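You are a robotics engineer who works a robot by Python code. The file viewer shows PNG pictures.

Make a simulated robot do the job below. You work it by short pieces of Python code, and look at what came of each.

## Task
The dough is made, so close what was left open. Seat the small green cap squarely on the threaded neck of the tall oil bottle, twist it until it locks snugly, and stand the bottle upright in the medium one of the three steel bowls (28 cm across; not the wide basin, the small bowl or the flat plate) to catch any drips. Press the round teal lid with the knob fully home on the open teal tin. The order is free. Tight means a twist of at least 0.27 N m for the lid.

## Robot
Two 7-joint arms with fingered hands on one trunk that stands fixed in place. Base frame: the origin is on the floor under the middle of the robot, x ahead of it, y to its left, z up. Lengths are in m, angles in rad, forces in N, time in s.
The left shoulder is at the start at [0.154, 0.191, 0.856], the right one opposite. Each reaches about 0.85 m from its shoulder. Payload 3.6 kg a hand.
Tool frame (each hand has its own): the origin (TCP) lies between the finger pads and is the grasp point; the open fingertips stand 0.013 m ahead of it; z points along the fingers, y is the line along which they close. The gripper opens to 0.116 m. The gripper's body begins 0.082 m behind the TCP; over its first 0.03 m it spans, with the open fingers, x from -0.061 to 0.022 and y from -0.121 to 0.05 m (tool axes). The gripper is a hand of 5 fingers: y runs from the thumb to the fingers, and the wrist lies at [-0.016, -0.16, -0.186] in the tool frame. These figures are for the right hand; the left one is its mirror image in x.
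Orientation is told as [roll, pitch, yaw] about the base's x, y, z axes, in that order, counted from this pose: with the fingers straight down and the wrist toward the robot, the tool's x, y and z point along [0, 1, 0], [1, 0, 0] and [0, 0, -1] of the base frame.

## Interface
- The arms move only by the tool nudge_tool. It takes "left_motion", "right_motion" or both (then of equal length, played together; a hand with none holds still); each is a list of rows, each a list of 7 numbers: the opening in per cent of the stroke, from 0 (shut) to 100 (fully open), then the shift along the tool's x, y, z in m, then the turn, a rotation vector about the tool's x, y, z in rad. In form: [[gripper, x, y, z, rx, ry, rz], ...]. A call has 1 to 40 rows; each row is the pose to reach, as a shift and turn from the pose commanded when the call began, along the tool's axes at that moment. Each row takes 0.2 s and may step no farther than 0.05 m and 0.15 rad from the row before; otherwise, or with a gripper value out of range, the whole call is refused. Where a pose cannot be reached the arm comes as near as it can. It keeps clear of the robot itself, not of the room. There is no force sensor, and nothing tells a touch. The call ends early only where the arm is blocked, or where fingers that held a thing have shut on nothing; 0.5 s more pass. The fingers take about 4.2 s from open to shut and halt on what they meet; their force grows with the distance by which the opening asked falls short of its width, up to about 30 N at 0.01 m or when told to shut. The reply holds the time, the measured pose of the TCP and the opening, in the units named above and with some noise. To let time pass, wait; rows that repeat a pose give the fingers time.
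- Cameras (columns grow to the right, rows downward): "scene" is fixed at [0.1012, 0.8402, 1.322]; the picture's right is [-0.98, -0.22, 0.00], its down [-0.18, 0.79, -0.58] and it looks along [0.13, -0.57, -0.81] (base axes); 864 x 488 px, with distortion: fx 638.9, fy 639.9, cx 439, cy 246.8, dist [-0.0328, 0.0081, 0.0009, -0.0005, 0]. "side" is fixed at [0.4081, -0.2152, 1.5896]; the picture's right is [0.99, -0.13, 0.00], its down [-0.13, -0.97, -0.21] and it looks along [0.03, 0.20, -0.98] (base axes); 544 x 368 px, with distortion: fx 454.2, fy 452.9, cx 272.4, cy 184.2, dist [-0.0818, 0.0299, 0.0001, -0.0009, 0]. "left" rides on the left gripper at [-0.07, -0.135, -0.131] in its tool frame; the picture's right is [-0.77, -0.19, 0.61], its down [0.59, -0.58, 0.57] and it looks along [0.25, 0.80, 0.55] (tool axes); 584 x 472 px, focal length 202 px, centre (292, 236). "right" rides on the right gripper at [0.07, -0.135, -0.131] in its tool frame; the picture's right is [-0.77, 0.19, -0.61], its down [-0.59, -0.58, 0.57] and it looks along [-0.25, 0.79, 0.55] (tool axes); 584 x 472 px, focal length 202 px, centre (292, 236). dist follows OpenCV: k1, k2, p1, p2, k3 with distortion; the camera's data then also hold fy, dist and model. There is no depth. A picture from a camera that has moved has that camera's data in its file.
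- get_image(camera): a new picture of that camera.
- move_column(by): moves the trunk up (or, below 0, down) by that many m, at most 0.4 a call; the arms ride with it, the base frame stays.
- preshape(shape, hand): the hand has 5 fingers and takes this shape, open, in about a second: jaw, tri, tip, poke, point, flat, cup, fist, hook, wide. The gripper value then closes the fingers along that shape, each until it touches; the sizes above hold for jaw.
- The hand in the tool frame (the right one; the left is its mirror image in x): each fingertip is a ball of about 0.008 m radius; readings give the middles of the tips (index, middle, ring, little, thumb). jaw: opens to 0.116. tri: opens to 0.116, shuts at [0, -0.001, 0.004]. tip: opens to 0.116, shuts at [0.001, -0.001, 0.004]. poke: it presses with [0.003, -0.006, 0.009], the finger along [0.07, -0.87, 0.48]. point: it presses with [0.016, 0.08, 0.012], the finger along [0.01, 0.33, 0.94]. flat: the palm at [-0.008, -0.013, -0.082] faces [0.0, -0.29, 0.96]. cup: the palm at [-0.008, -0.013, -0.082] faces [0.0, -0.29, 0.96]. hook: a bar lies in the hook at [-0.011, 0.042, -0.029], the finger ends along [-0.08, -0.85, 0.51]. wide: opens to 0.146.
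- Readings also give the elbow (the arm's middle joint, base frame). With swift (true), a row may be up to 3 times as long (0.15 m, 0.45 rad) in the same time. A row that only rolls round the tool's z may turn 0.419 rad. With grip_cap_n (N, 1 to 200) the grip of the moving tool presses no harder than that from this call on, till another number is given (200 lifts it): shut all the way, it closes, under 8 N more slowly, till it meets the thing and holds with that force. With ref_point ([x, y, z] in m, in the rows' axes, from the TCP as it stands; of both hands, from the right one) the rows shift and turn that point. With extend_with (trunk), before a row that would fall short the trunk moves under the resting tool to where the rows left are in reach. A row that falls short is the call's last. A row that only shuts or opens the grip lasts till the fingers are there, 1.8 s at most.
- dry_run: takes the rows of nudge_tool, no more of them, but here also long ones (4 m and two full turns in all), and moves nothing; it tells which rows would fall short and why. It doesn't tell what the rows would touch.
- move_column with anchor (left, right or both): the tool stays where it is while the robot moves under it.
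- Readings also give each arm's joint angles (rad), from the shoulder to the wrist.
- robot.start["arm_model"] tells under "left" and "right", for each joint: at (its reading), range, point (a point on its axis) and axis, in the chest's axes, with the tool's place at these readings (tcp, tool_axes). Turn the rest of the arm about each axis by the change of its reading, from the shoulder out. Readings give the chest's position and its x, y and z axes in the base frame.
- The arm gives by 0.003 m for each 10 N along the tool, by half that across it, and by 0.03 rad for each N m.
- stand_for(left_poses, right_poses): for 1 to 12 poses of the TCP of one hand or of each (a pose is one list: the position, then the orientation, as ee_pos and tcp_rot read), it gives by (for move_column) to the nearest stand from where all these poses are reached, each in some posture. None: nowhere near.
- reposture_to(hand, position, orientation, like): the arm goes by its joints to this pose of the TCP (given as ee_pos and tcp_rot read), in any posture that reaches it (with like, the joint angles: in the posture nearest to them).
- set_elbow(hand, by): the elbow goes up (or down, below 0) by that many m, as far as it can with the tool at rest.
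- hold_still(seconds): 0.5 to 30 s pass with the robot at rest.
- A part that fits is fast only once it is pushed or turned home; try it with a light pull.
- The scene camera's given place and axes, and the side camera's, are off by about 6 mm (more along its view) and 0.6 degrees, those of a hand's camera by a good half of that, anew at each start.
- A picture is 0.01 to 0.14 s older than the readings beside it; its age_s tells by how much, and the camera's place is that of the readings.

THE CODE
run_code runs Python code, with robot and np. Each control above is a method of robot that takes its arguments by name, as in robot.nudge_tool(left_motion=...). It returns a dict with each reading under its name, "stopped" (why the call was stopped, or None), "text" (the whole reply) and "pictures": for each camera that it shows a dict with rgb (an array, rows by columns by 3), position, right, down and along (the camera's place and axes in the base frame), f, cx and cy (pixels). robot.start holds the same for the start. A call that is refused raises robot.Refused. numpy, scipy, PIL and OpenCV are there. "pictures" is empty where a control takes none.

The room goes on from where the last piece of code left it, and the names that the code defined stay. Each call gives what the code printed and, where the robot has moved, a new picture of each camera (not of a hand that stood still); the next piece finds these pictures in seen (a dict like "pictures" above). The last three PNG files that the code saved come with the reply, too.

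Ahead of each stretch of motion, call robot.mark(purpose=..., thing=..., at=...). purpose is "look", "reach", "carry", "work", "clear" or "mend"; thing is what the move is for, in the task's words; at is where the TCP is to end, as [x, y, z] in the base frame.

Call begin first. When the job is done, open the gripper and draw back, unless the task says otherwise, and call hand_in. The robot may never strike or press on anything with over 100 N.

Request:
begin()

```text
The code runs in /workdir/runs/start0.
time: 0.0
left_ee_pos: [0.3011, 0.3094, 0.4639]
left_tcp_rot: [0.0, 0.0, -0.001]
left_finger_gap: 0.1158
left_shape: jaw
left_fingertips: [[-0.0091, 0.0664, 0.0047], [0.0103, 0.0662, 0.0054], [0.029, 0.0656, 0.0], [0.0441, 0.0661, -0.0198], [-0.0001, -0.0668, 0.0041]]
left_joint angles: [-0.812, 0.552, 0.222, 2.494, 0.323, -0.339, 0.321]
left_elbow: [-0.1134, 0.3388, 0.783]
right_ee_pos: [0.5521, -0.0957, 0.3857]
right_tcp_rot: [-0.002, 0.0, 0.003]
right_finger_gap: 0.1161
right_shape: jaw
right_fingertips: [[0.0089, 0.0656, 0.0058], [-0.0102, 0.0661, 0.0054], [-0.0277, 0.0663, 0.0], [-0.0446, 0.0664, -0.02], [0.0, -0.0665, 0.0046]]
right_joint angles: [0.274, 0.093, -0.248, 2.058, -0.295, -1.012, 0.387]
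right_elbow: [0.1241, -0.207, 0.5339]
trunk travel left (down, up): [-0.046, 0.716]
chest position: [0.1459, -0.0004, 0.8549]
chest axes: [[0.8721, 0.0006, -0.4893], [-0.0004, 1.0, 0.0004], [0.4893, -0.0002, 0.8721]]
at 0 s; pictures: scene, right, left, side
```

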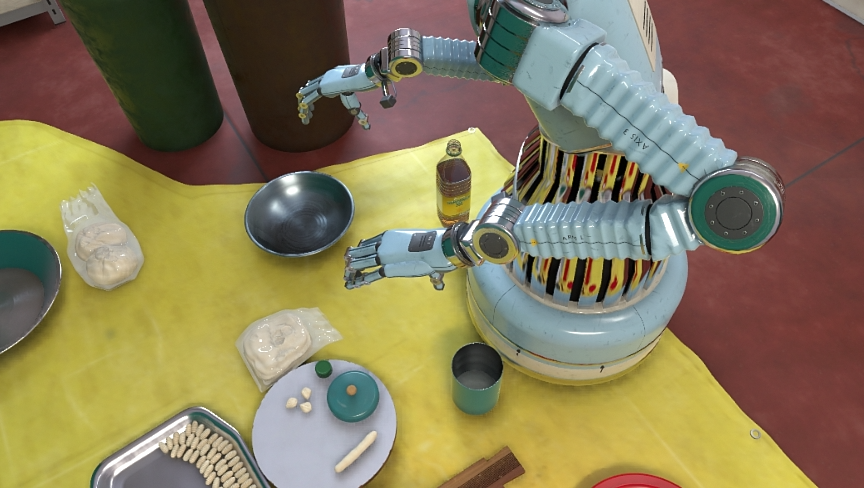

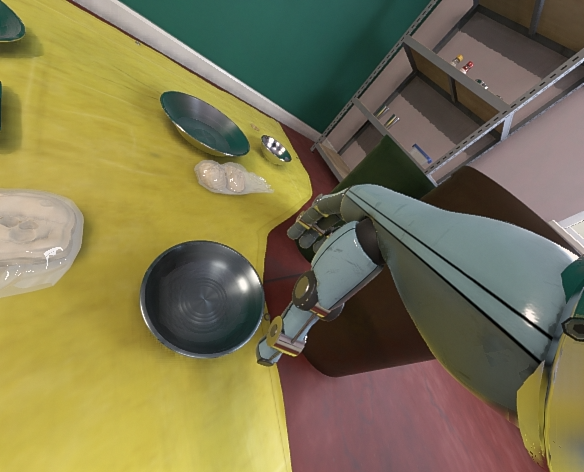

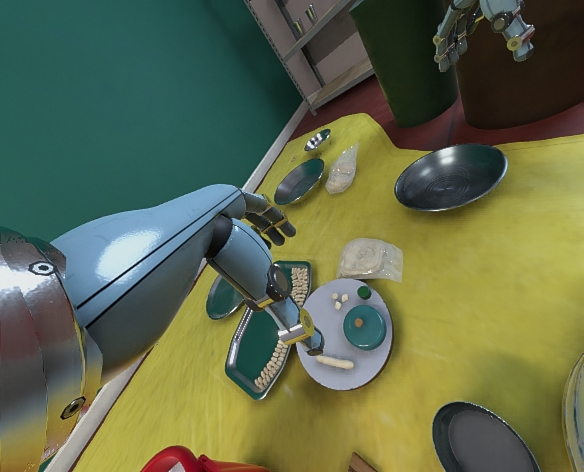

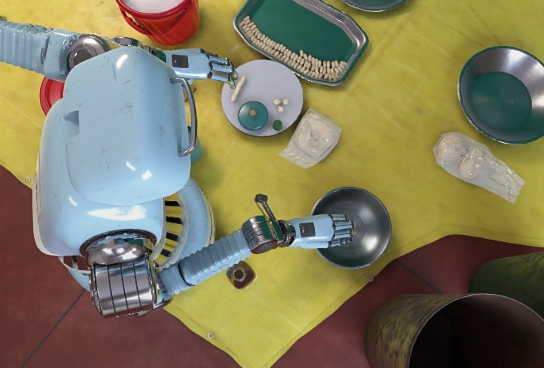

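```python
import cv2, json
from PIL import Image
S=robot.start
for k,v in S.items():
    if k not in('pictures',): print(k, v)
for k,p in S['pictures'].items():
    print(k,{a:(b if a!='rgb' else b.shape) for a,b in p.items()})
def crop(pic,x0,y0,x1,y1,s,name):
    im=pic['rgb'][y0:y1,x0:x1]
    im=cv2.resize(im,None,fx=s,fy=s,interpolation=cv2.INTER_CUBIC)
    Image.fromarray(im).save(name)
P0=S['pictures']
crop(P0['scene'],230,300,530,488,4,'a.png')
crop(P0['scene'],380,110,540,260,6,'b.png')
crop(P0['side'],170,40,410,310,4,'c.png')
```

```text
stopped None
text time: 0.0
left_ee_pos: [0.3011, 0.3094, 0.4639]
left_tcp_rot: [0.0, 0.0, -0.001]
left_finger_gap: 0.1158
left_shape: jaw
left_fingertips: [[-0.0091, 0.0664, 0.0047], [0.0103, 0.0662, 0.0054], [0.029, 0.0656, 0.0], [0.0441, 0.0661, -0.0198], [-0.0001, -0.0668, 0.0041]]
left_joint angles: [-0.812, 0.552, 0.222, 2.494, 0.323, -0.339, 0.321]
left_elbow: [-0.1134, 0.3388, 0.783]
right_ee_pos: [0.5521, -0.0957, 0.3857]
right_tcp_rot: [-0.002, 0.0, 0.003]
right_finger_gap: 0.1161
right_shape: jaw
right_fingertips: [[0.0089, 0.0656, 0.0058], [-0.0102, 0.0661, 0.0054], [-0.0277, 0.0663, 0.0], [-0.0446, 0.0664, -0.02], [0.0, -0.0665, 0.0046]]
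right_joint angles: [0.274, 0.093, -0.248, 2.058, -0.295, -1.012, 0.387]
right_elbow: [0.1241, -0.207, 0.5339]
trunk travel left (down, up): [-0.046, 0.716]
chest position: [0.1459, -0.0004, 0.8549]
chest axes: [[0.8721, 0.0006, -0.4893], [-0.0004, 1.0, 0.0004], [0.4893, -0.0002, 0.8721]]
time 0.0
left_ee_pos [0.3011, 0.3094, 0.4639]
left_tcp_rot [0.0, 0.0, -0.001]
left_finger_gap 0.1158
left_shape jaw
left_fingertips [[-0.0091, 0.0664, 0.0047], [0.0103, 0.0662, 0.0054], [0.029, 0.0656, 0.0], [0.0441, 0.0661, -0.0198], [-0.0001, -0.0668, 0.0041]]
left_joint angles [-0.812, 0.552, 0.222, 2.494, 0.323, -0.339, 0.321]
left_elbow [-0.1134, 0.3388, 0.783]
right_ee_pos [0.5521, -0.0957, 0.3857]
right_tcp_rot [-0.002, 0.0, 0.003]
right_finger_gap 0.1161
right_shape jaw
right_fingertips [[0.0089, 0.0656, 0.0058], [-0.0102, 0.0661, 0.0054], [-0.0277, 0.0663, 0.0], [-0.0446, 0.0664, -0.02], [0.0, -0.0665, 0.0046]]
right_joint angles [0.274, 0.093, -0.248, 2.058, -0.295, -1.012, 0.387]
right_elbow [0.1241, -0.207, 0.5339]
trunk travel left (down, up) [-0.046, 0.716]
chest position [0.1459, -0.0004, 0.8549]
chest axes [[0.8721, 0.0006, -0.4893], [-0.0004, 1.0, 0.0004], [0.4893, -0.0002, 0.8721]]
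arm_model {'left': {'at': [-0.81245, 0.55205, 0.22218, 2.49338, 0.32323, -0.33824, 0.32044], 'range': [[-1.15192, 2.96706], [-0.40143, 2.56563], [-2.56563, 2.56563], [0.03491, 2.51327], [-2.86234, 2.86234], [-2.00713, 2.00713], [-3.00197, 3.00197]], 'point': [[0.021, 0.1249, -0.0016], [0.0064, 0.1911, 0.0044], [-0.0594, 0.2318, -0.0483], [-0.1922, 0.3385, -0.188], [-0.0969, 0.3459, -0.2022], [0.0969, 0.3255, -0.1826], [0.1506, 0.3255, -0.1947]], 'axis': [[-0.0002, -0.9554, -0.2952], [0.6877, 0.2141, -0.6937], [0.703, -0.435, 0.5626], [-0.0253, -0.8059, -0.5915], [-0.9895, 0.1043, -0.0998], [-0.0691, -0.9493, -0.3068], [-0.9755, -0.0001, 0.2199]], 'slides': [False, False, False, False, False, False, False], 'tcp': [0.3277, 0.3093, -0.2668], 'tool_axes': [[-0.0002, 1.0, -0.0006], [0.8721, 0.0004, 0.4893], [0.4893, -0.0004, -0.8721]]}, 'right': {'at': [0.27402, 0.09268, -0.24731, 2.05722, -0.29479, -1.01264, 0.38799], 'range': [[-1.15192, 2.96706], [-0.40143, 2.56563], [-2.56563, 2.56563], [0.03491, 2.51327], [-2.86234, 2.86234], [-2.00713, 2.00713], [-3.00197, 3.00197]], 'point': [[0.021, -0.1242, -0.0015], [0.0264, -0.192, -0.0008], [0.0512, -0.1997, -0.0907], [0.1358, -0.2083, -0.294], [0.2187, -0.1764, -0.2558], [0.3537, -0.1134, -0.1288], [0.4073, -0.1133, -0.1409]], 'axis': [[-0.0002, -0.9552, 0.2959], [-0.9627, -0.0799, -0.2584], [0.2647, -0.0822, -0.9608], [0.2895, -0.9436, 0.1604], [0.6894, 0.3219, 0.649], [0.0842, -0.9254, 0.3695], [0.9754, 0.0007, -0.2204]], 'slides': [False, False, False, False, False, False, False], 'tcp': [0.5844, -0.097, -0.213], 'tool_axes': [[-0.0009, 1.0, -0.0006], [0.8723, 0.0011, 0.4889], [0.4889, -0.0001, -0.8723]]}}
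scene {'position': array([0.1012, 0.8402, 1.322 ]), 'right': array([-0.9756, -0.2197,  0.    ]), 'down': array([-0.1788,  0.794 , -0.5811]), 'along': array([ 0.1276, -0.5669, -0.8139]), 'f': 638.9, 'cx': 439.0, 'cy': 246.8, 'fy': 639.9, 'dist': array([-0.0328,  0.0081,  0.0009, -0.0005,  0.    ]), 'model': 'radial', 'age_s': 0.038, 'rgb': (488, 864, 3)}
right {'position': array([ 0.4189, -0.0277,  0.5183]), 'right': array([ 0.1893, -0.7693,  0.6102]), 'down': array([-0.5766, -0.5901, -0.565 ]), 'along': array([ 0.7948, -0.2449, -0.5553]), 'f': 201.8, 'cx': 292.0, 'cy': 236.0, 'age_s': 0.034, 'rgb': (472, 584, 3)}
left {'position': array([0.1676, 0.2394, 0.5952]), 'right': array([-0.1866, -0.7691, -0.6114]), 'down': array([-0.5774,  0.5893, -0.5651]), 'along': array([ 0.7948,  0.2477, -0.5539]), 'f': 201.8, 'cx': 292.0, 'cy': 236.0, 'age_s': 0.038, 'rgb': (472, 584, 3)}
side {'position': array([ 0.4081, -0.2152,  1.5896]), 'right': array([ 0.9912, -0.1326,  0.    ]), 'down': array([-0.1297, -0.9698, -0.2064]), 'along': array([ 0.0274,  0.2046, -0.9785]), 'f': 454.2, 'cx': 272.4, 'cy': 184.2, 'fy': 452.9, 'dist': array([-0.0818,  0.0299,  0.0001, -0.0009,  0.    ]), 'model': 'radial', 'age_s': 0.046, 'rgb': (368, 544, 3)}
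at 0 s; pictures: a.png, b.png, c.png
```

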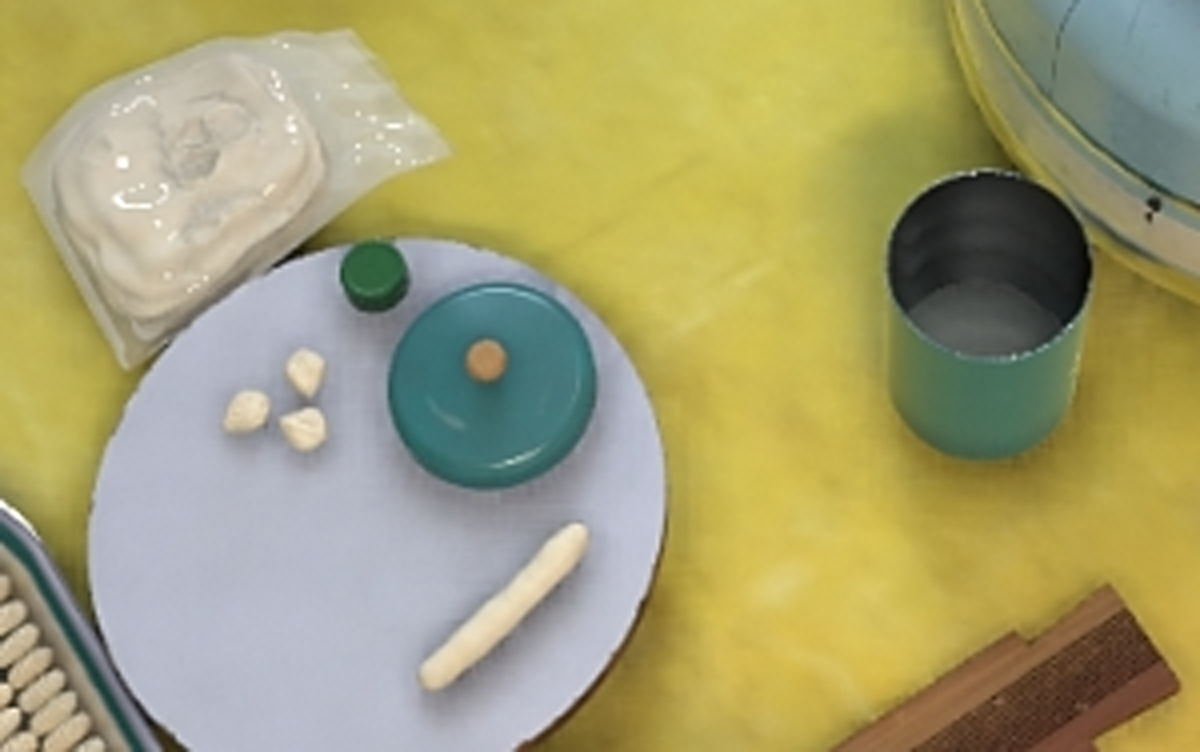

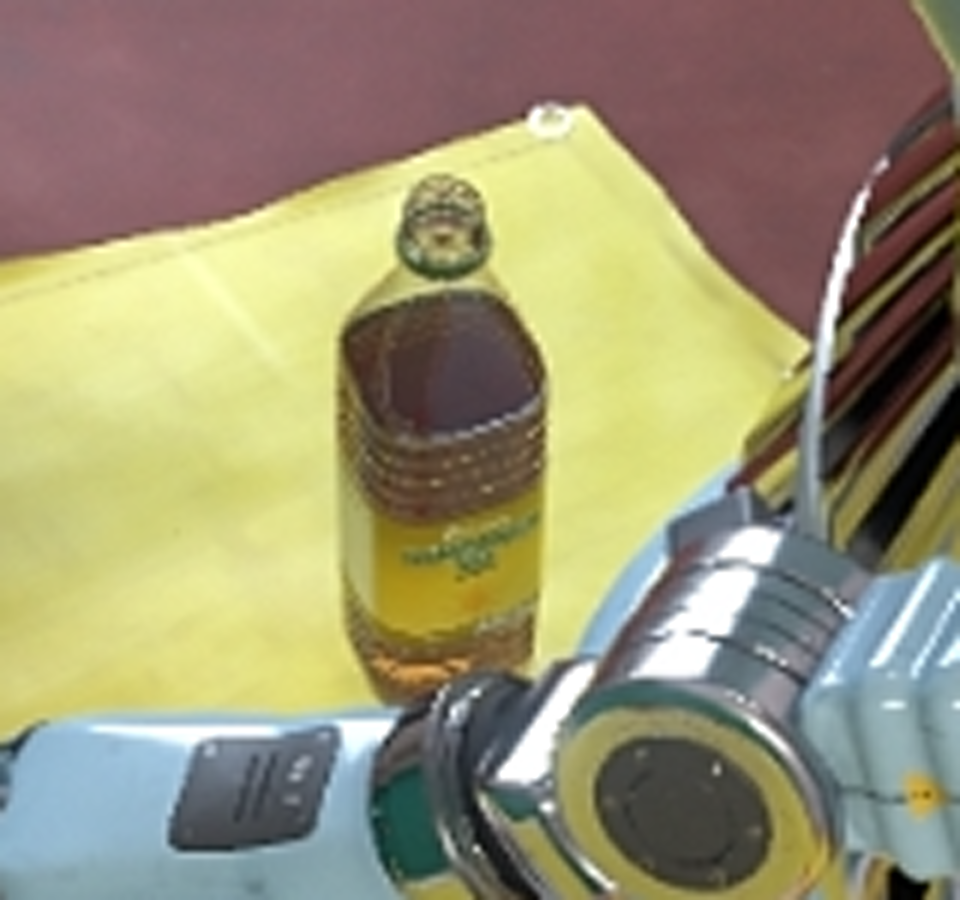

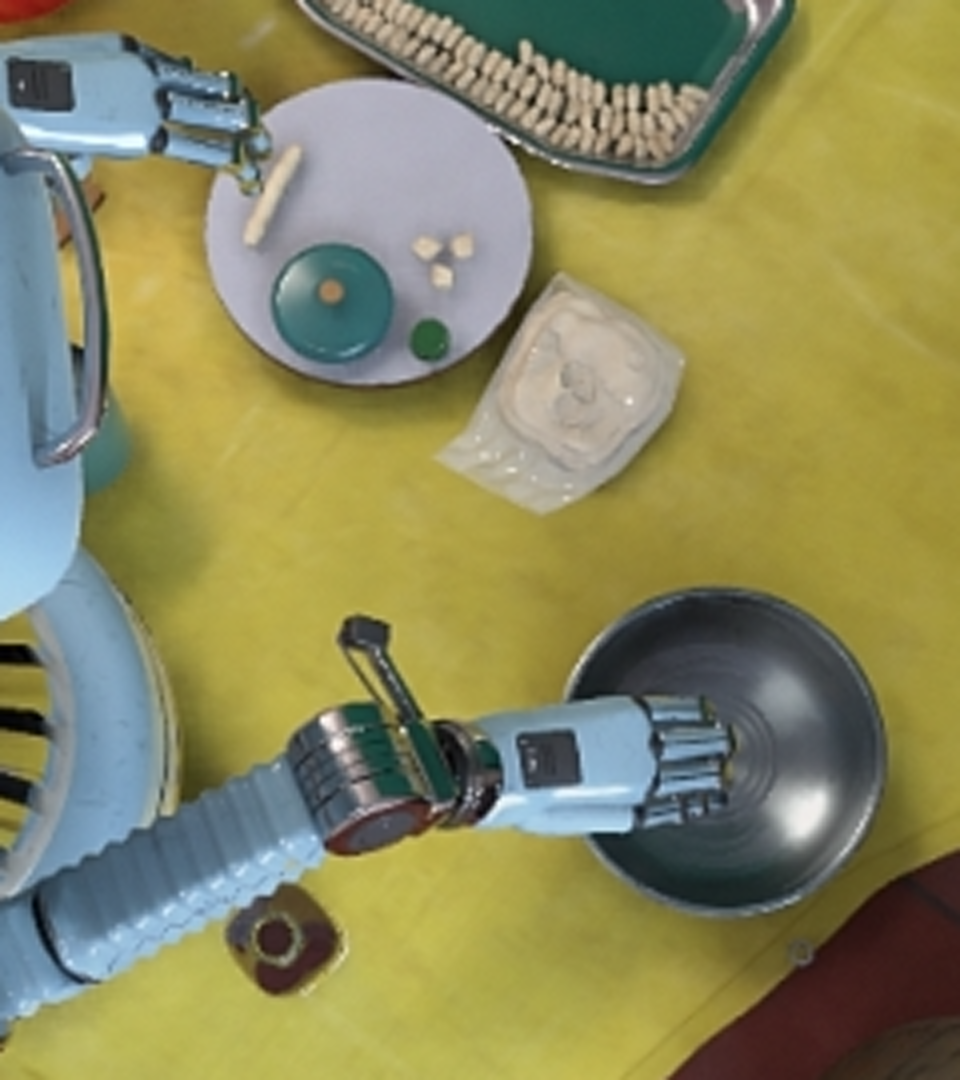

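```python
def K_of(p):
    return np.array([[p['f'],0,p['cx']],[0,p.get('fy',p['f']),p['cy']],[0,0,1.]])
def D_of(p): return np.array(p['dist']) if 'dist' in p and p['dist'] is not None else np.zeros(5)
def Rc(p):
    M=np.array([p['right'],p['down'],p['along']]).T
    U,_,Vt=np.linalg.svd(M); return U@Vt
def ray(p,u,v):
    n=cv2.undistortPoints(np.array([[[u,v]]],float),K_of(p),D_of(p))[0,0]
    d=Rc(p)@np.array([n[0],n[1],1.]); return np.array(p['position'],float),d/np.linalg.norm(d)
def onz(p,u,v,z):
    o,d=ray(p,u,v); return o+d*(z-o[2])/d[2]
def proj(p,X):
    X=np.atleast_2d(np.array(X,float)); Xc=(X-np.array(p['position']))@Rc(p)
    uv,_=cv2.projectPoints(Xc,np.zeros(3),np.zeros(3),K_of(p),D_of(p)); return uv[:,0]
def tri(obs):
    A=np.zeros((3,3));b=np.zeros(3)
    for p,u,v in obs:
        o,d=ray(p,u,v); M=np.eye(3)-np.outer(d,d); A+=M;b+=M@o
    X=np.linalg.solve(A,b)
    return X,[np.round(proj(p,X)[0]-[u,v],1) for p,u,v in obs]
np.set_printoptions(precision=4,suppress=True,linewidth=160)
sc,sd,lf,rt=P0['scene'],P0['side'],P0['left'],P0['right']
def c2(x0,y0,s,u,v): return x0+(u+.5)/s-.5,y0+(v+.5)/s-.5
print('knob',tri([(sc,*c2(230,300,4,486,358)),(sd,*c2(170,40,4,332,290))]))
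print('cap',tri([(sc,*c2(230,300,4,374,268)),(sd,*c2(170,40,4,429,338))]))
print('neck',tri([(sc,*c2(380,110,6,443,200)),(sd,*c2(170,40,4,278,937))]))
print('bowl',tri([(sc,299.5,213),(sd,*c2(170,40,4,725,750))]))
print('grommet',tri([(sc,*c2(380,110,6,549,120)),(sd,211,336)]))
crop(lf,280,230,420,400,6,'a.png')
crop(lf,380,130,584,472,3,'b.png')
crop(sc,430,320,530,430,8,'c.png')
```

```text
knob (array([0.4057, 0.3666, 0.0735]), [array([-5.2,  0.1]), array([-2.7,  1.3])])
cap (array([0.4865, 0.32  , 0.0466]), [array([-4.9,  0. ]), array([-2.6,  1.3])])
neck (array([ 0.3074, -0.1891,  0.2629]), [array([-3.6,  0.2]), array([-2.7,  1.1])])
bowl (array([ 0.6883, -0.0796,  0.0353]), [array([-4.4, -0.2]), array([-2.9,  1.4])])
grommet (array([ 0.2435, -0.3438,  0.1837]), [array([15.8, -3. ]), array([12.4, -6.2])])
at 0 s; pictures: a.png, b.png, c.png
```

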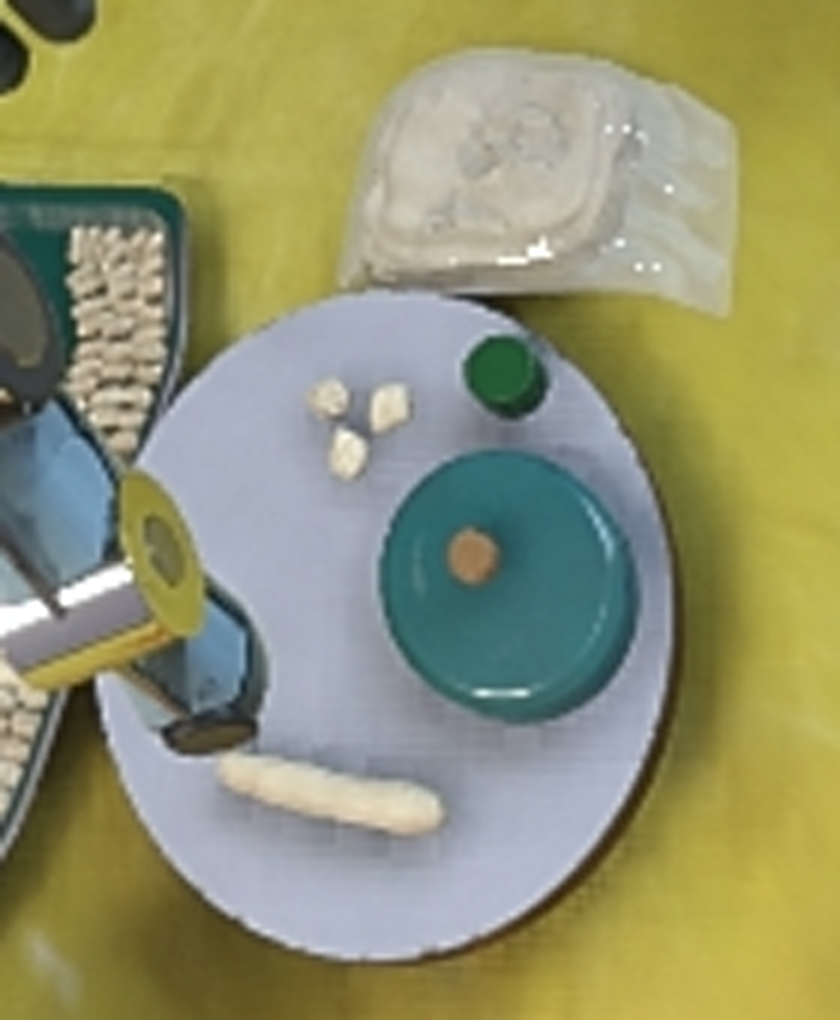

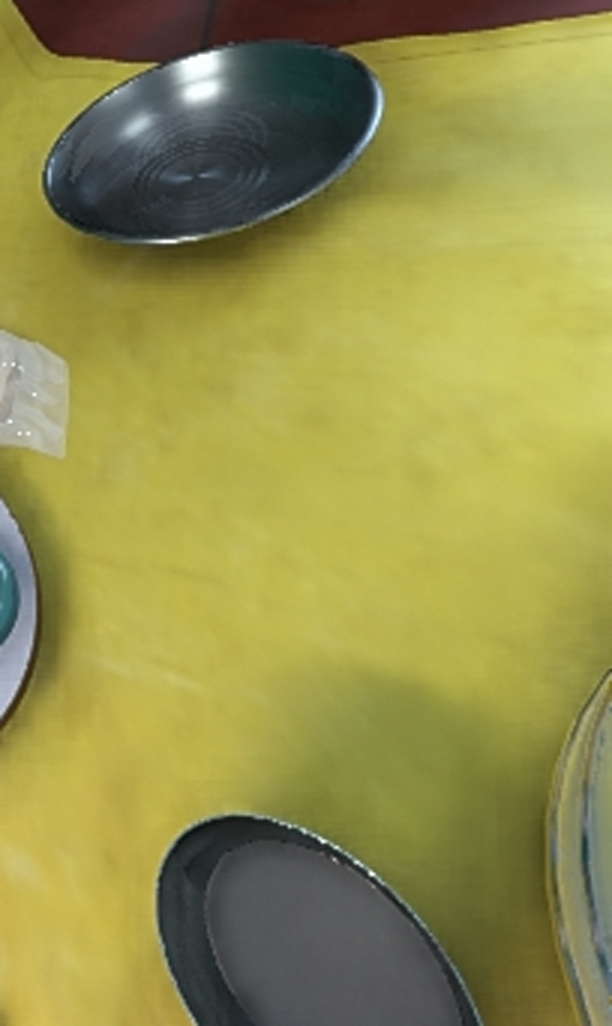

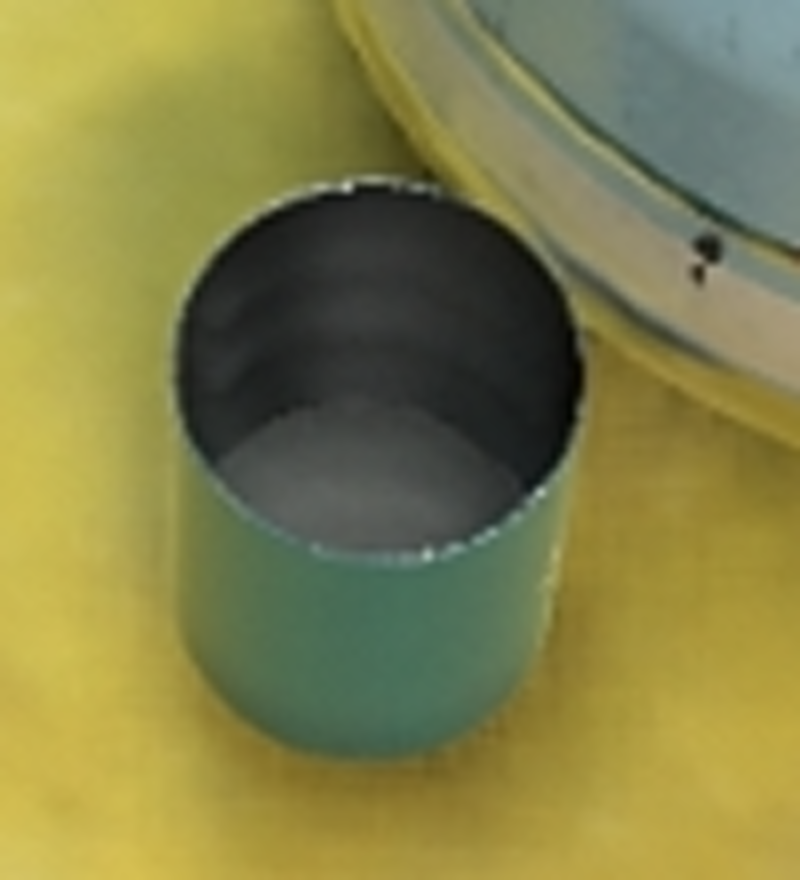

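```python
tests={'cap':[0.487,0.32,0.04,0,0,0],'knob':[0.405,0.367,0.065,0,0,0],'tin':[0.17,0.33,0.18,0,0,0],'tin y.8':[0.17,0.33,0.18,0,0,0.8],
'neck0':[0.307,-0.189,0.26,0,0,0],'neck-1':[0.307,-0.189,0.26,0,0,-1],'neck-2':[0.307,-0.189,0.26,0,0,-2],'neck-2.8':[0.307,-0.189,0.26,0,0,-2.8]}
for k,v in tests.items():
    try:
        r=robot.stand_for(left_poses=[v]); print(k,r['text'])
    except Exception as e: print(k,'ERR',e)
print(r)
```

```text
cap by: None
knob by: None
tin by: 0.0
tin y.8 by: 0.0
neck0 by: None
neck-1 by: 0.0
neck-2 by: 0.0
neck-2.8 by: None
{'stopped': None, 'text': 'by: None', 'by': None, 'pictures': {}}
at 0 s; pictures: scene, side
```

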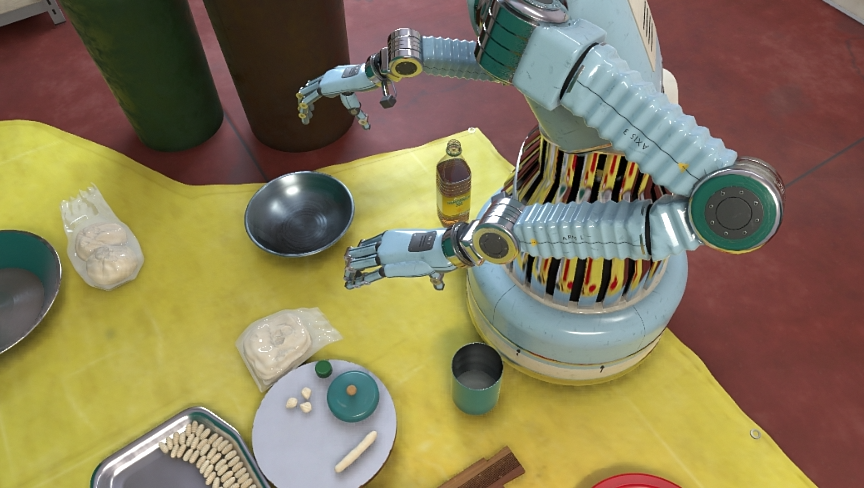

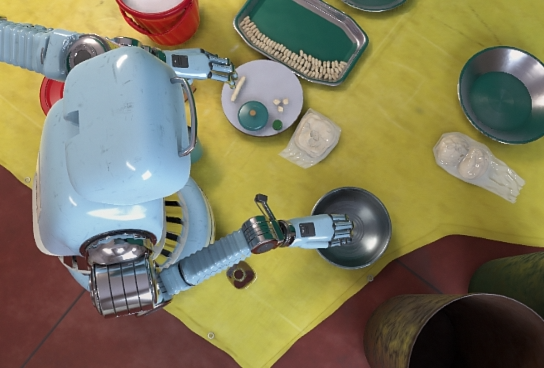

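```python
from scipy.spatial.transform import Rotation as Ro
from scipy.optimize import least_squares
import time
R0=np.array([[0,1,0],[1,0,0],[0,0,-1.]]).T
def Rrpy(r): return Ro.from_euler('xyz',r).as_matrix()@R0
def rpyR(R): return Ro.from_matrix(R@R0.T).as_euler('xyz')
AM=S['arm_model']
def fk(h,q,cp,cR):
    m=AM[h]; R=np.eye(3); t=np.zeros(3); pts=[]
    for i in range(7):
        a=np.array(m['axis'][i]); a=a/np.linalg.norm(a); p=np.array(m['point'][i])
        pts.append(cp+cR@(R@p+t))
        Ri=Ro.from_rotvec(a*(q[i]-m['at'][i])).as_matrix(); ti=p-Ri@p
        t=R@ti+t; R=R@Ri
    return cp+cR@(R@np.array(m['tcp'])+t), cR@R@np.array(m['tool_axes']).T, np.array(pts)
cp0=np.array(S['chest position']); cR0=np.array(S['chest axes']).T
for h in('left','right'):
    p,R,pts=fk(h,S[h+'_joint angles'],cp0,cR0); print(p,rpyR(R)); print(pts)
t=time.time()
for name,pos in(('cap',[0.487,0.32,0.04]),('knob',[0.405,0.367,0.065])):
  for yaw in(-0.5,0,0.4,0.8):
    out=[]
    for pit in(0,0.1,0.2,0.3,0.45):
        out.append(robot.stand_for(left_poses=[pos+[0,pit,yaw]])['by'])
    print(name,yaw,out,round(time.time()-t,1))
```

```text
[0.3012 0.3089 0.4621] [-0.0005 -0.0002  0.0009]
[[ 0.1634  0.1245  0.8433]
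 [ 0.1536  0.1907  0.8557]
 [ 0.0704  0.2314  0.8419]
 [-0.1138  0.338   0.785 ]
 [-0.0376  0.3454  0.726 ]
 [ 0.1411  0.325   0.6485]
 [ 0.182   0.3251  0.6116]]
[ 0.5515 -0.0968  0.3836] [-0.0003 -0.0009  0.003 ]
[[ 0.1635 -0.1246  0.8433]
 [ 0.1686 -0.1924  0.8412]
 [ 0.1463 -0.2001  0.7507]
 [ 0.1206 -0.2086  0.532 ]
 [ 0.2115 -0.1766  0.5248]
 [ 0.3913 -0.1134  0.5697]
 [ 0.4322 -0.1133  0.5329]]
cap -0.5 [None, None, None, None, None] 0.4
cap 0 [None, None, None, None, None] 0.7
cap 0.4 [None, None, None, None, None] 1.1
cap 0.8 [None, None, None, None, None] 1.5
knob -0.5 [None, None, None, None, None] 1.9
knob 0 [None, None, None, None, None] 2.3
knob 0.4 [None, None, None, None, None] 2.7
knob 0.8 [None, None, None, None, None] 3.1
at 0 s; pictures: scene, side
```

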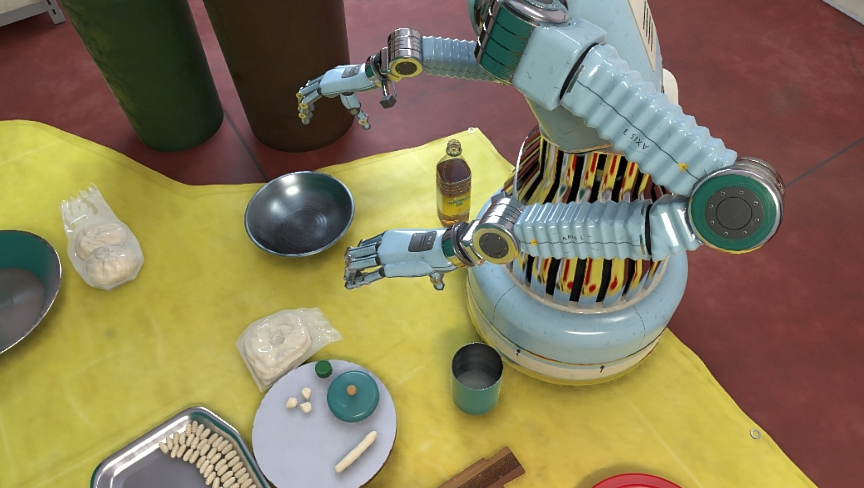

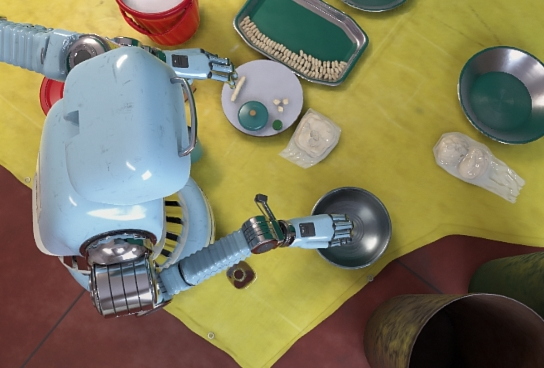

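```python
def rel(p0,R0_,p,R,g):
    return [float(g)]+list(map(float,R0_.T@(np.array(p)-p0)))+list(map(float,Ro.from_matrix(R0_.T@R).as_rotvec()))
pL=np.array(S['left_ee_pos']);RL=Rrpy(S['left_tcp_rot'])
pR=np.array(S['right_ee_pos']);RR=Rrpy(S['right_tcp_rot'])
for pos in([0.487,0.32,0.04],[0.405,0.367,0.065]):
    rows=[rel(pL,RL,[pos[0],pos[1],z],Rrpy([0,0,0.3]),60) for z in(0.2,0.15,0.12,0.1,0.08,pos[2])]
    print(robot.dry_run(left_motion=rows)['text'])
    print([(z,robot.stand_for(left_poses=[[pos[0],pos[1],z,0,0,0.3]])['by']) for z in np.round(np.arange(0.04,0.2,0.01),2)])
```

```text
left hand would fall short: row 6 (row 6: the arm is stretched; short by 0.04 m and 0.0 rad; no clear posture reaches the last pose from here; with extend_with the robot looks for a place from which the rows are in reach)
left fingertips at the last pose, as now bent (base frame): [[0.554, 0.331, 0.035], [0.548, 0.349, 0.035], [0.543, 0.366, 0.04], [0.538, 0.382, 0.06], [0.424, 0.3, 0.036]]
[(np.float64(0.04), None), (np.float64(0.05), None), (np.float64(0.06), None), (np.float64(0.07), None), (np.float64(0.08), None), (np.float64(0.09), None), (np.float64(0.1), None), (np.float64(0.11), None), (np.float64(0.12), None), (np.float64(0.13), None), (np.float64(0.14), 0.0), (np.float64(0.15), 0.0), (np.float64(0.16), 0.0), (np.float64(0.17), 0.0), (np.float64(0.18), 0.0), (np.float64(0.19), 0.0)]
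left hand would fall short: row 6 (row 6: the arm is stretched; short by 0.01 m and 0.0 rad; no clear posture reaches the last pose from here; with extend_with the robot looks for a place from which the rows are in reach)
left fingertips at the last pose, as now bent (base frame): [[0.472, 0.378, 0.06], [0.466, 0.396, 0.06], [0.461, 0.413, 0.065], [0.456, 0.428, 0.085], [0.342, 0.347, 0.061]]
[(np.float64(0.04), None), (np.float64(0.05), None), (np.float64(0.06), None), (np.float64(0.07), None), (np.float64(0.08), None), (np.float64(0.09), None), (np.float64(0.1), None), (np.float64(0.11), None), (np.float64(0.12), None), (np.float64(0.13), 0.0), (np.float64(0.14), 0.0), (np.float64(0.15), 0.0), (np.float64(0.16), 0.0), (np.float64(0.17), 0.0), (np.float64(0.18), 0.0), (np.float64(0.19), 0.0)]
at 0 s; pictures: scene, side
```

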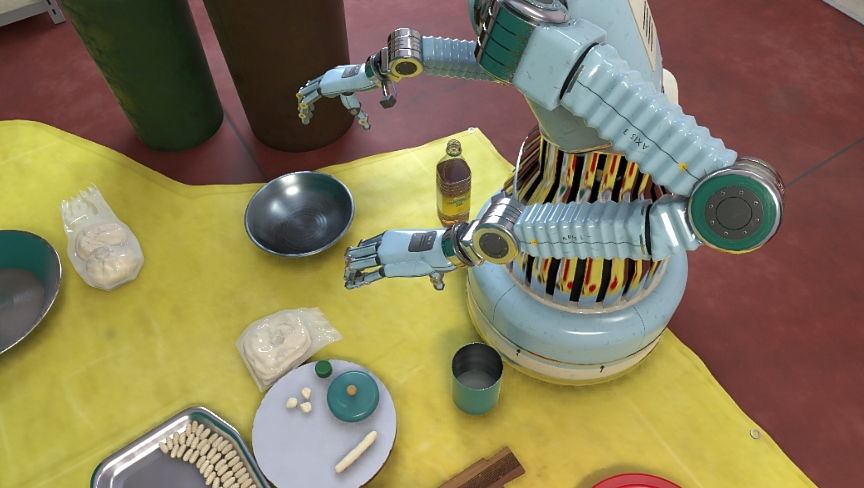

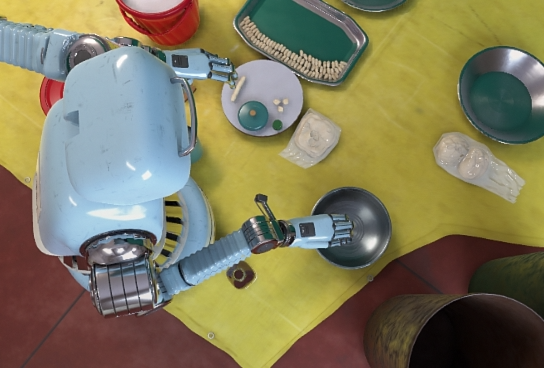

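```python
F={
'knob':dict(scene=c2(230,300,4,486,358),side=c2(170,40,4,332,290),left=c2(280,230,6,471,555)),
'cap':dict(scene=c2(230,300,4,373,268),side=c2(170,40,4,429,338),left=c2(280,230,6,499,370)),
'd1':dict(scene=c2(230,300,4,305,372),side=c2(170,40,4,442,276),left=c2(280,230,6,391,406)),
'd2':dict(scene=c2(230,300,4,246,412),side=c2(170,40,4,461,245),left=c2(280,230,6,329,398)),
'd3':dict(scene=c2(230,300,4,304,428),side=c2(170,40,4,427,247),left=c2(280,230,6,348,453)),
'bagc':dict(scene=c2(230,300,4,452,156),side=c2(170,40,4,436,458),left=c2(280,230,6,729,317)),
}
for k,o in F.items():
    print(k,tri([(P0[c],*uv) for c,uv in o.items()]))
    print('   sc+left',tri([(P0[c],*uv) for c,uv in o.items() if c!='side']))
    print('   sd+left',tri([(P0[c],*uv) for c,uv in o.items() if c!='scene']))
crop(rt,0,70,310,380,3,'a.png')
crop(sc,230,40,430,310,4,'b.png')
crop(sd,150,180,410,368,4,'c.png')
```

```text
knob (array([0.4086, 0.3661, 0.0838]), [array([-7. , -2.4]), array([-2. ,  0.3]), array([1.8, 3.4])])
   sc+left (array([0.401 , 0.3667, 0.0948]), [array([-4.2, -3.5]), array([1.1, 5. ])])
   sd+left (array([0.4159, 0.365 , 0.0879]), [array([ 0. , -0.1]), array([ 0.2, -0. ])])
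cap (array([0.4888, 0.3199, 0.0595]), [array([-6.5, -2.8]), array([-2.,  0.]), array([1.8, 2.9])])
   sc+left (array([0.4784, 0.3223, 0.0745]), [array([-3.4, -3.9]), array([0.6, 4.1])])
   sd+left (array([0.4957, 0.3186, 0.0642]), [array([ 0.1, -0.3]), array([ 0.4, -0. ])])
d1 (array([0.5088, 0.3795, 0.0486]), [array([-6.9, -3.3]), array([-1.9,  0.4]), array([1.2, 3.2])])
   sc+left (array([0.5   , 0.38  , 0.0595]), [array([-4. , -4.3]), array([0.6, 4.3])])
   sd+left (array([0.5153, 0.3769, 0.0561]), [array([-0.,  0.]), array([-0.1,  0. ])])
d2 (array([0.5307, 0.4072, 0.0495]), [array([-6.6, -3.5]), array([-1.7,  0.1]), array([1.2, 3.1])])
   sc+left (array([0.5225, 0.4077, 0.0597]), [array([-3.9, -4.3]), array([0.5, 4.1])])
   sd+left (array([0.5362, 0.4037, 0.0585]), [array([ 0. , -0.1]), array([ 0.1, -0. ])])
d3 (array([0.499 , 0.4094, 0.0487]), [array([-7.1, -3.2]), array([-2. ,  0.2]), array([1.4, 3.1])])
   sc+left (array([0.4903, 0.4097, 0.0597]), [array([-4.1, -4.2]), array([0.6, 4.3])])
   sd+left (array([0.5059, 0.4071, 0.0553]), [array([ 0. , -0.1]), array([ 0.1, -0. ])])
bagc (array([0.4822, 0.2223, 0.0085]), [array([-6.2, -2.7]), array([-2. ,  0.4]), array([1.6, 3. ])])
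   sc+left (array([0.4708, 0.2267, 0.0268]), [array([-3.1, -3.8]), array([0.7, 4.2])])
   sd+left (array([0.489 , 0.2209, 0.0144]), [array([-0.,  0.]), array([-0.1, -0. ])])
at 0 s; pictures: a.png, b.png, c.png
```

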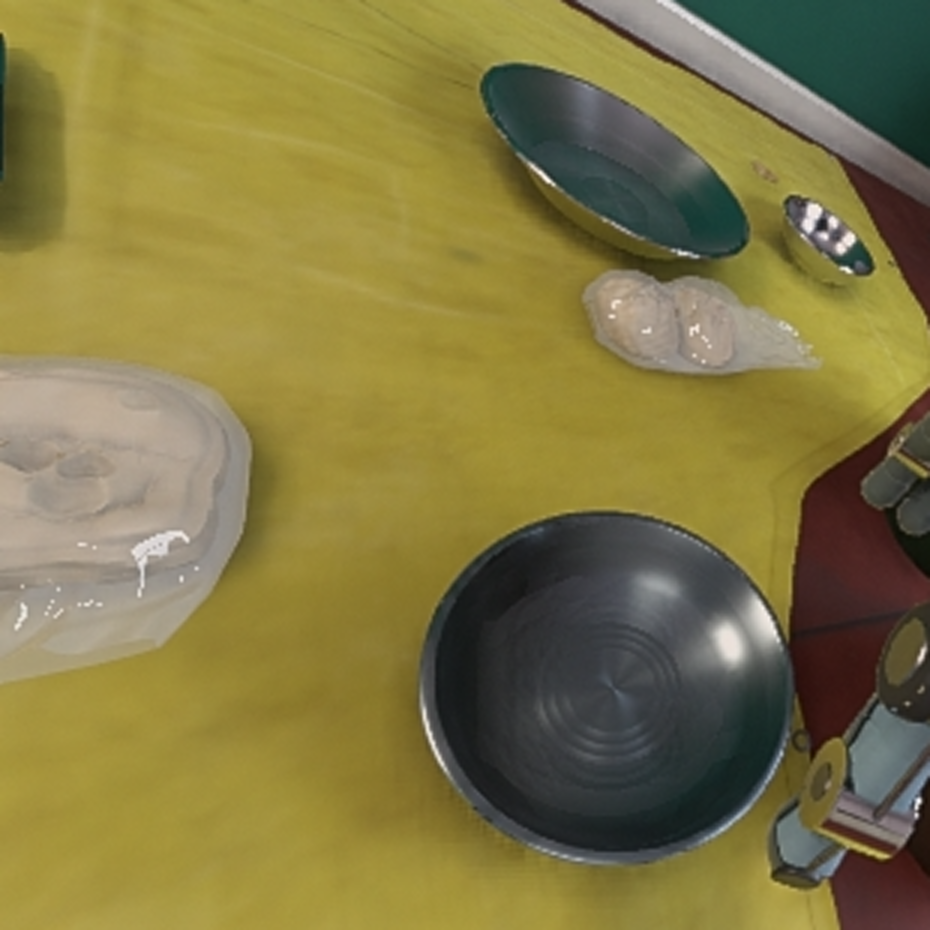

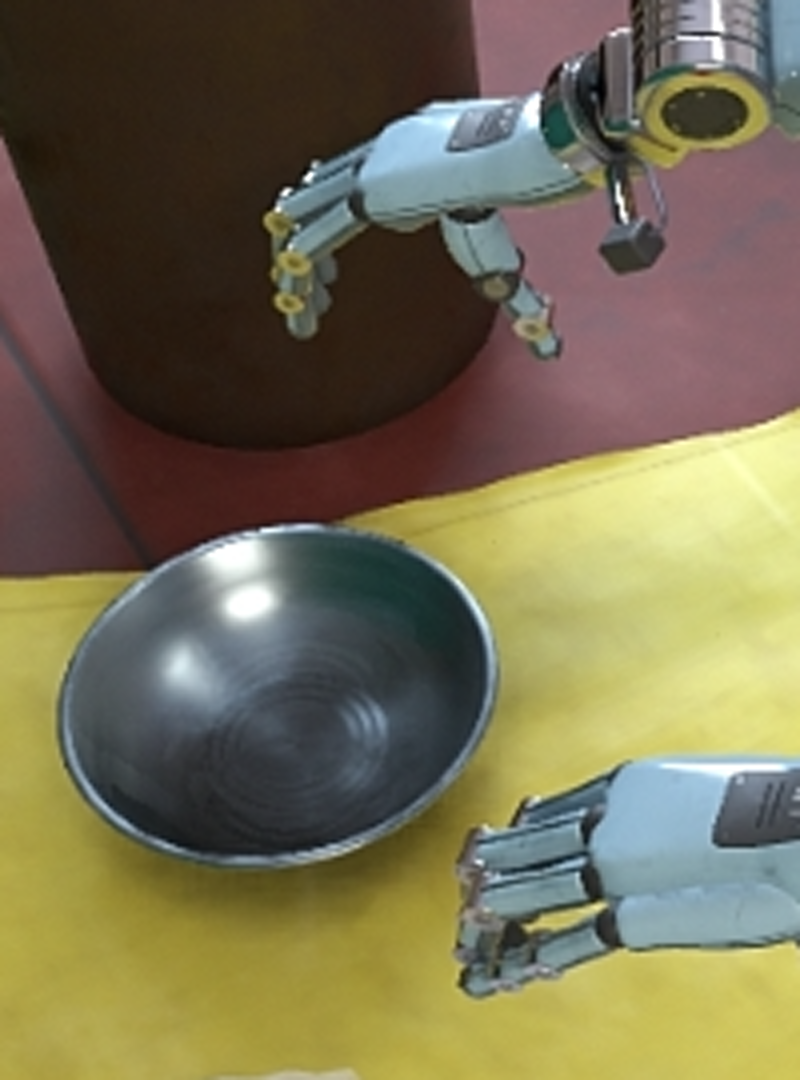

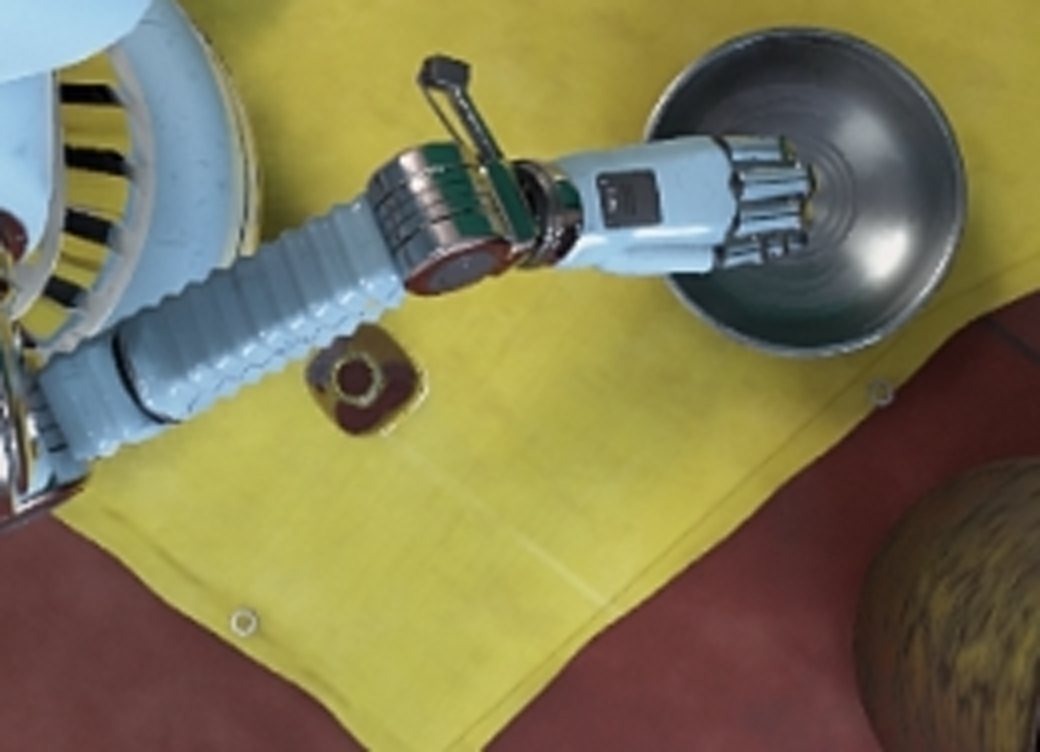

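```python
from scipy.ndimage import map_coordinates, gaussian_filter
def avg_image(cam,n=6):
    ps=[robot.get_image(camera=cam)['pictures'][cam] for _ in range(n)]
    p=dict(ps[0]); p['rgb']=np.mean([q['rgb'].astype(float) for q in ps],0).round().astype(np.uint8)
    for k in('position','right','down','along'): p[k]=np.mean([q[k] for q in ps],0)
    p['cam']=cam
    return p
for c in P0: P0[c]['cam']=c
def ell_from(pts):
    return cv2.fitEllipse(np.array(pts,np.float32))
def ell_pts(e,n=72):
    (cx,cy),(a,b),an=e; t=np.linspace(0,2*np.pi,n,endpoint=False); an=np.radians(an)
    M=np.array([[np.cos(an),-np.sin(an)],[np.sin(an),np.cos(an)]])
    P=(M@np.array([a/2*np.cos(t),b/2*np.sin(t)])).T+[cx,cy]
    N=(M@np.array([np.cos(t)/a,np.sin(t)/b])).T; N/=np.linalg.norm(N,axis=1)[:,None]
    return P,N
def edge_search(ch,P,N,w=3,sign=1,thr=4):
    s=np.arange(-w,w+.01,.1); out=[]
    for p,n in zip(P,N):
        q=p+s[:,None]*n
        if q[:,0].min()<1 or q[:,1].min()<1 or q[:,0].max()>ch.shape[1]-2 or q[:,1].max()>ch.shape[0]-2: continue
        v=map_coordinates(ch,[q[:,1],q[:,0]],order=1); g=sign*np.gradient(gaussian_filter(v,4),.1)
        i=np.argmax(g)
        if g[i]>thr and 2<i<len(s)-3: out.append(q[i])
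    return np.array(out)
def yel(p):
    r=p['rgb'].astype(float); return (r[...,0]+r[...,1])/2-r[...,2]
def refine(ch,pts,sign=1,w=3,thr=4,tol=0.7,n=90):
    e=ell_from(pts)
    for it in range(3):
        P,N=ell_pts(e,n); E=edge_search(ch,P,N,w if it==0 else 2,sign,thr)
        for k in range(3):
            Q,_=ell_pts(e,2000); d=np.min(np.linalg.norm(E[:,None]-Q[None],axis=2),1)
            keep=d<max(tol,np.percentile(d,70)); e=ell_from(E[keep])
    return E[d<tol]
def show(p,sets,box,s,name,lines=()):
    x0,y0,x1,y1=box
    im=cv2.resize(np.ascontiguousarray(p['rgb'][y0:y1,x0:x1]),None,fx=s,fy=s,interpolation=cv2.INTER_CUBIC)
    cols=[(255,0,0),(0,0,255),(255,0,255),(0,255,255),(255,255,255),(255,128,0)]
    for i,E in enumerate(sets):
        for u,v in E:
            if abs(u)<5000 and abs(v)<5000: cv2.circle(im,(int(round((u-x0+.5)*s-.5)),int(round((v-y0+.5)*s-.5))),1,cols[i%6],-1)
    if name: Image.fromarray(im).save(name)
    return im
E={}
E['bowl','scene']=refine(yel(sc),[c2(230,40,4,*x) for x in[(58,715),(300,522),(498,675),(270,868),(140,578),(430,800),(110,820)]])
E['bowl','side']=refine(yel(sd),[c2(150,180,4,*x) for x in[(800,27),(968,195),(810,358),(680,305),(660,100),(920,75),(925,305)]])
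E['bowl','right']=refine(yel(rt),[c2(0,70,3,*x) for x in[(420,690),(605,510),(793,690),(620,864),(470,565),(480,815),(745,565)]])
E['bowl','left']=refine(yel(lf),[c2(380,130,3,*x) for x in[(43,180),(280,41),(384,105),(160,245),(130,78),(300,202),(70,228)]])
E['basin','right']=refine(yel(rt),[c2(0,70,3,*x) for x in[(481,85),(515,63),(640,108),(748,230),(715,260),(710,165),(500,135)]])
E['basin','side']=refine(yel(sd),[(457,90),(500,46),(540,62),(510,143),(470,122),(470,58)])
E['basin','scene']=refine(yel(sc),[(5,230),(40,237),(62,272),(50,308),(20,340),(2,353)])
def blu(p):
    r=p['rgb'].astype(float); return r[...,2]
E['board','scene']=refine(blu(sc),[c2(230,300,4,*x) for x in[(88,545),(410,238),(666,490),(520,745),(160,745),(200,318),(600,320)]],sign=-1)
E['board','side']=refine(blu(sd),[c2(170,40,4,*x) for x in[(206,230),(370,79),(533,230),(370,385),(255,340),(485,340),(270,108)]],sign=-1)
E['board','left']=refine(blu(lf),[c2(280,230,6,*x) for x in[(395,290),(672,620),(370,960),(100,700),(190,385),(590,410),(560,870)]],sign=-1)
show(sc,[E[k] for k in E if k[1]=='scene'],(0,150,450,488),3,'a.png')
show(sd,[E[k] for k in E if k[1]=='side'],(200,30,544,290),3,'b.png')
a=show(lf,[E[k] for k in E if k[1]=='left'],(280,120,520,420),3,None);b=show(rt,[E[k] for k in E if k[1]=='right'],(120,70,300,370),3,None)
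Image.fromarray(np.hstack([a,b])).save('c.png')
```

```text
at 0 s; pictures: a.png, b.png, c.png
```

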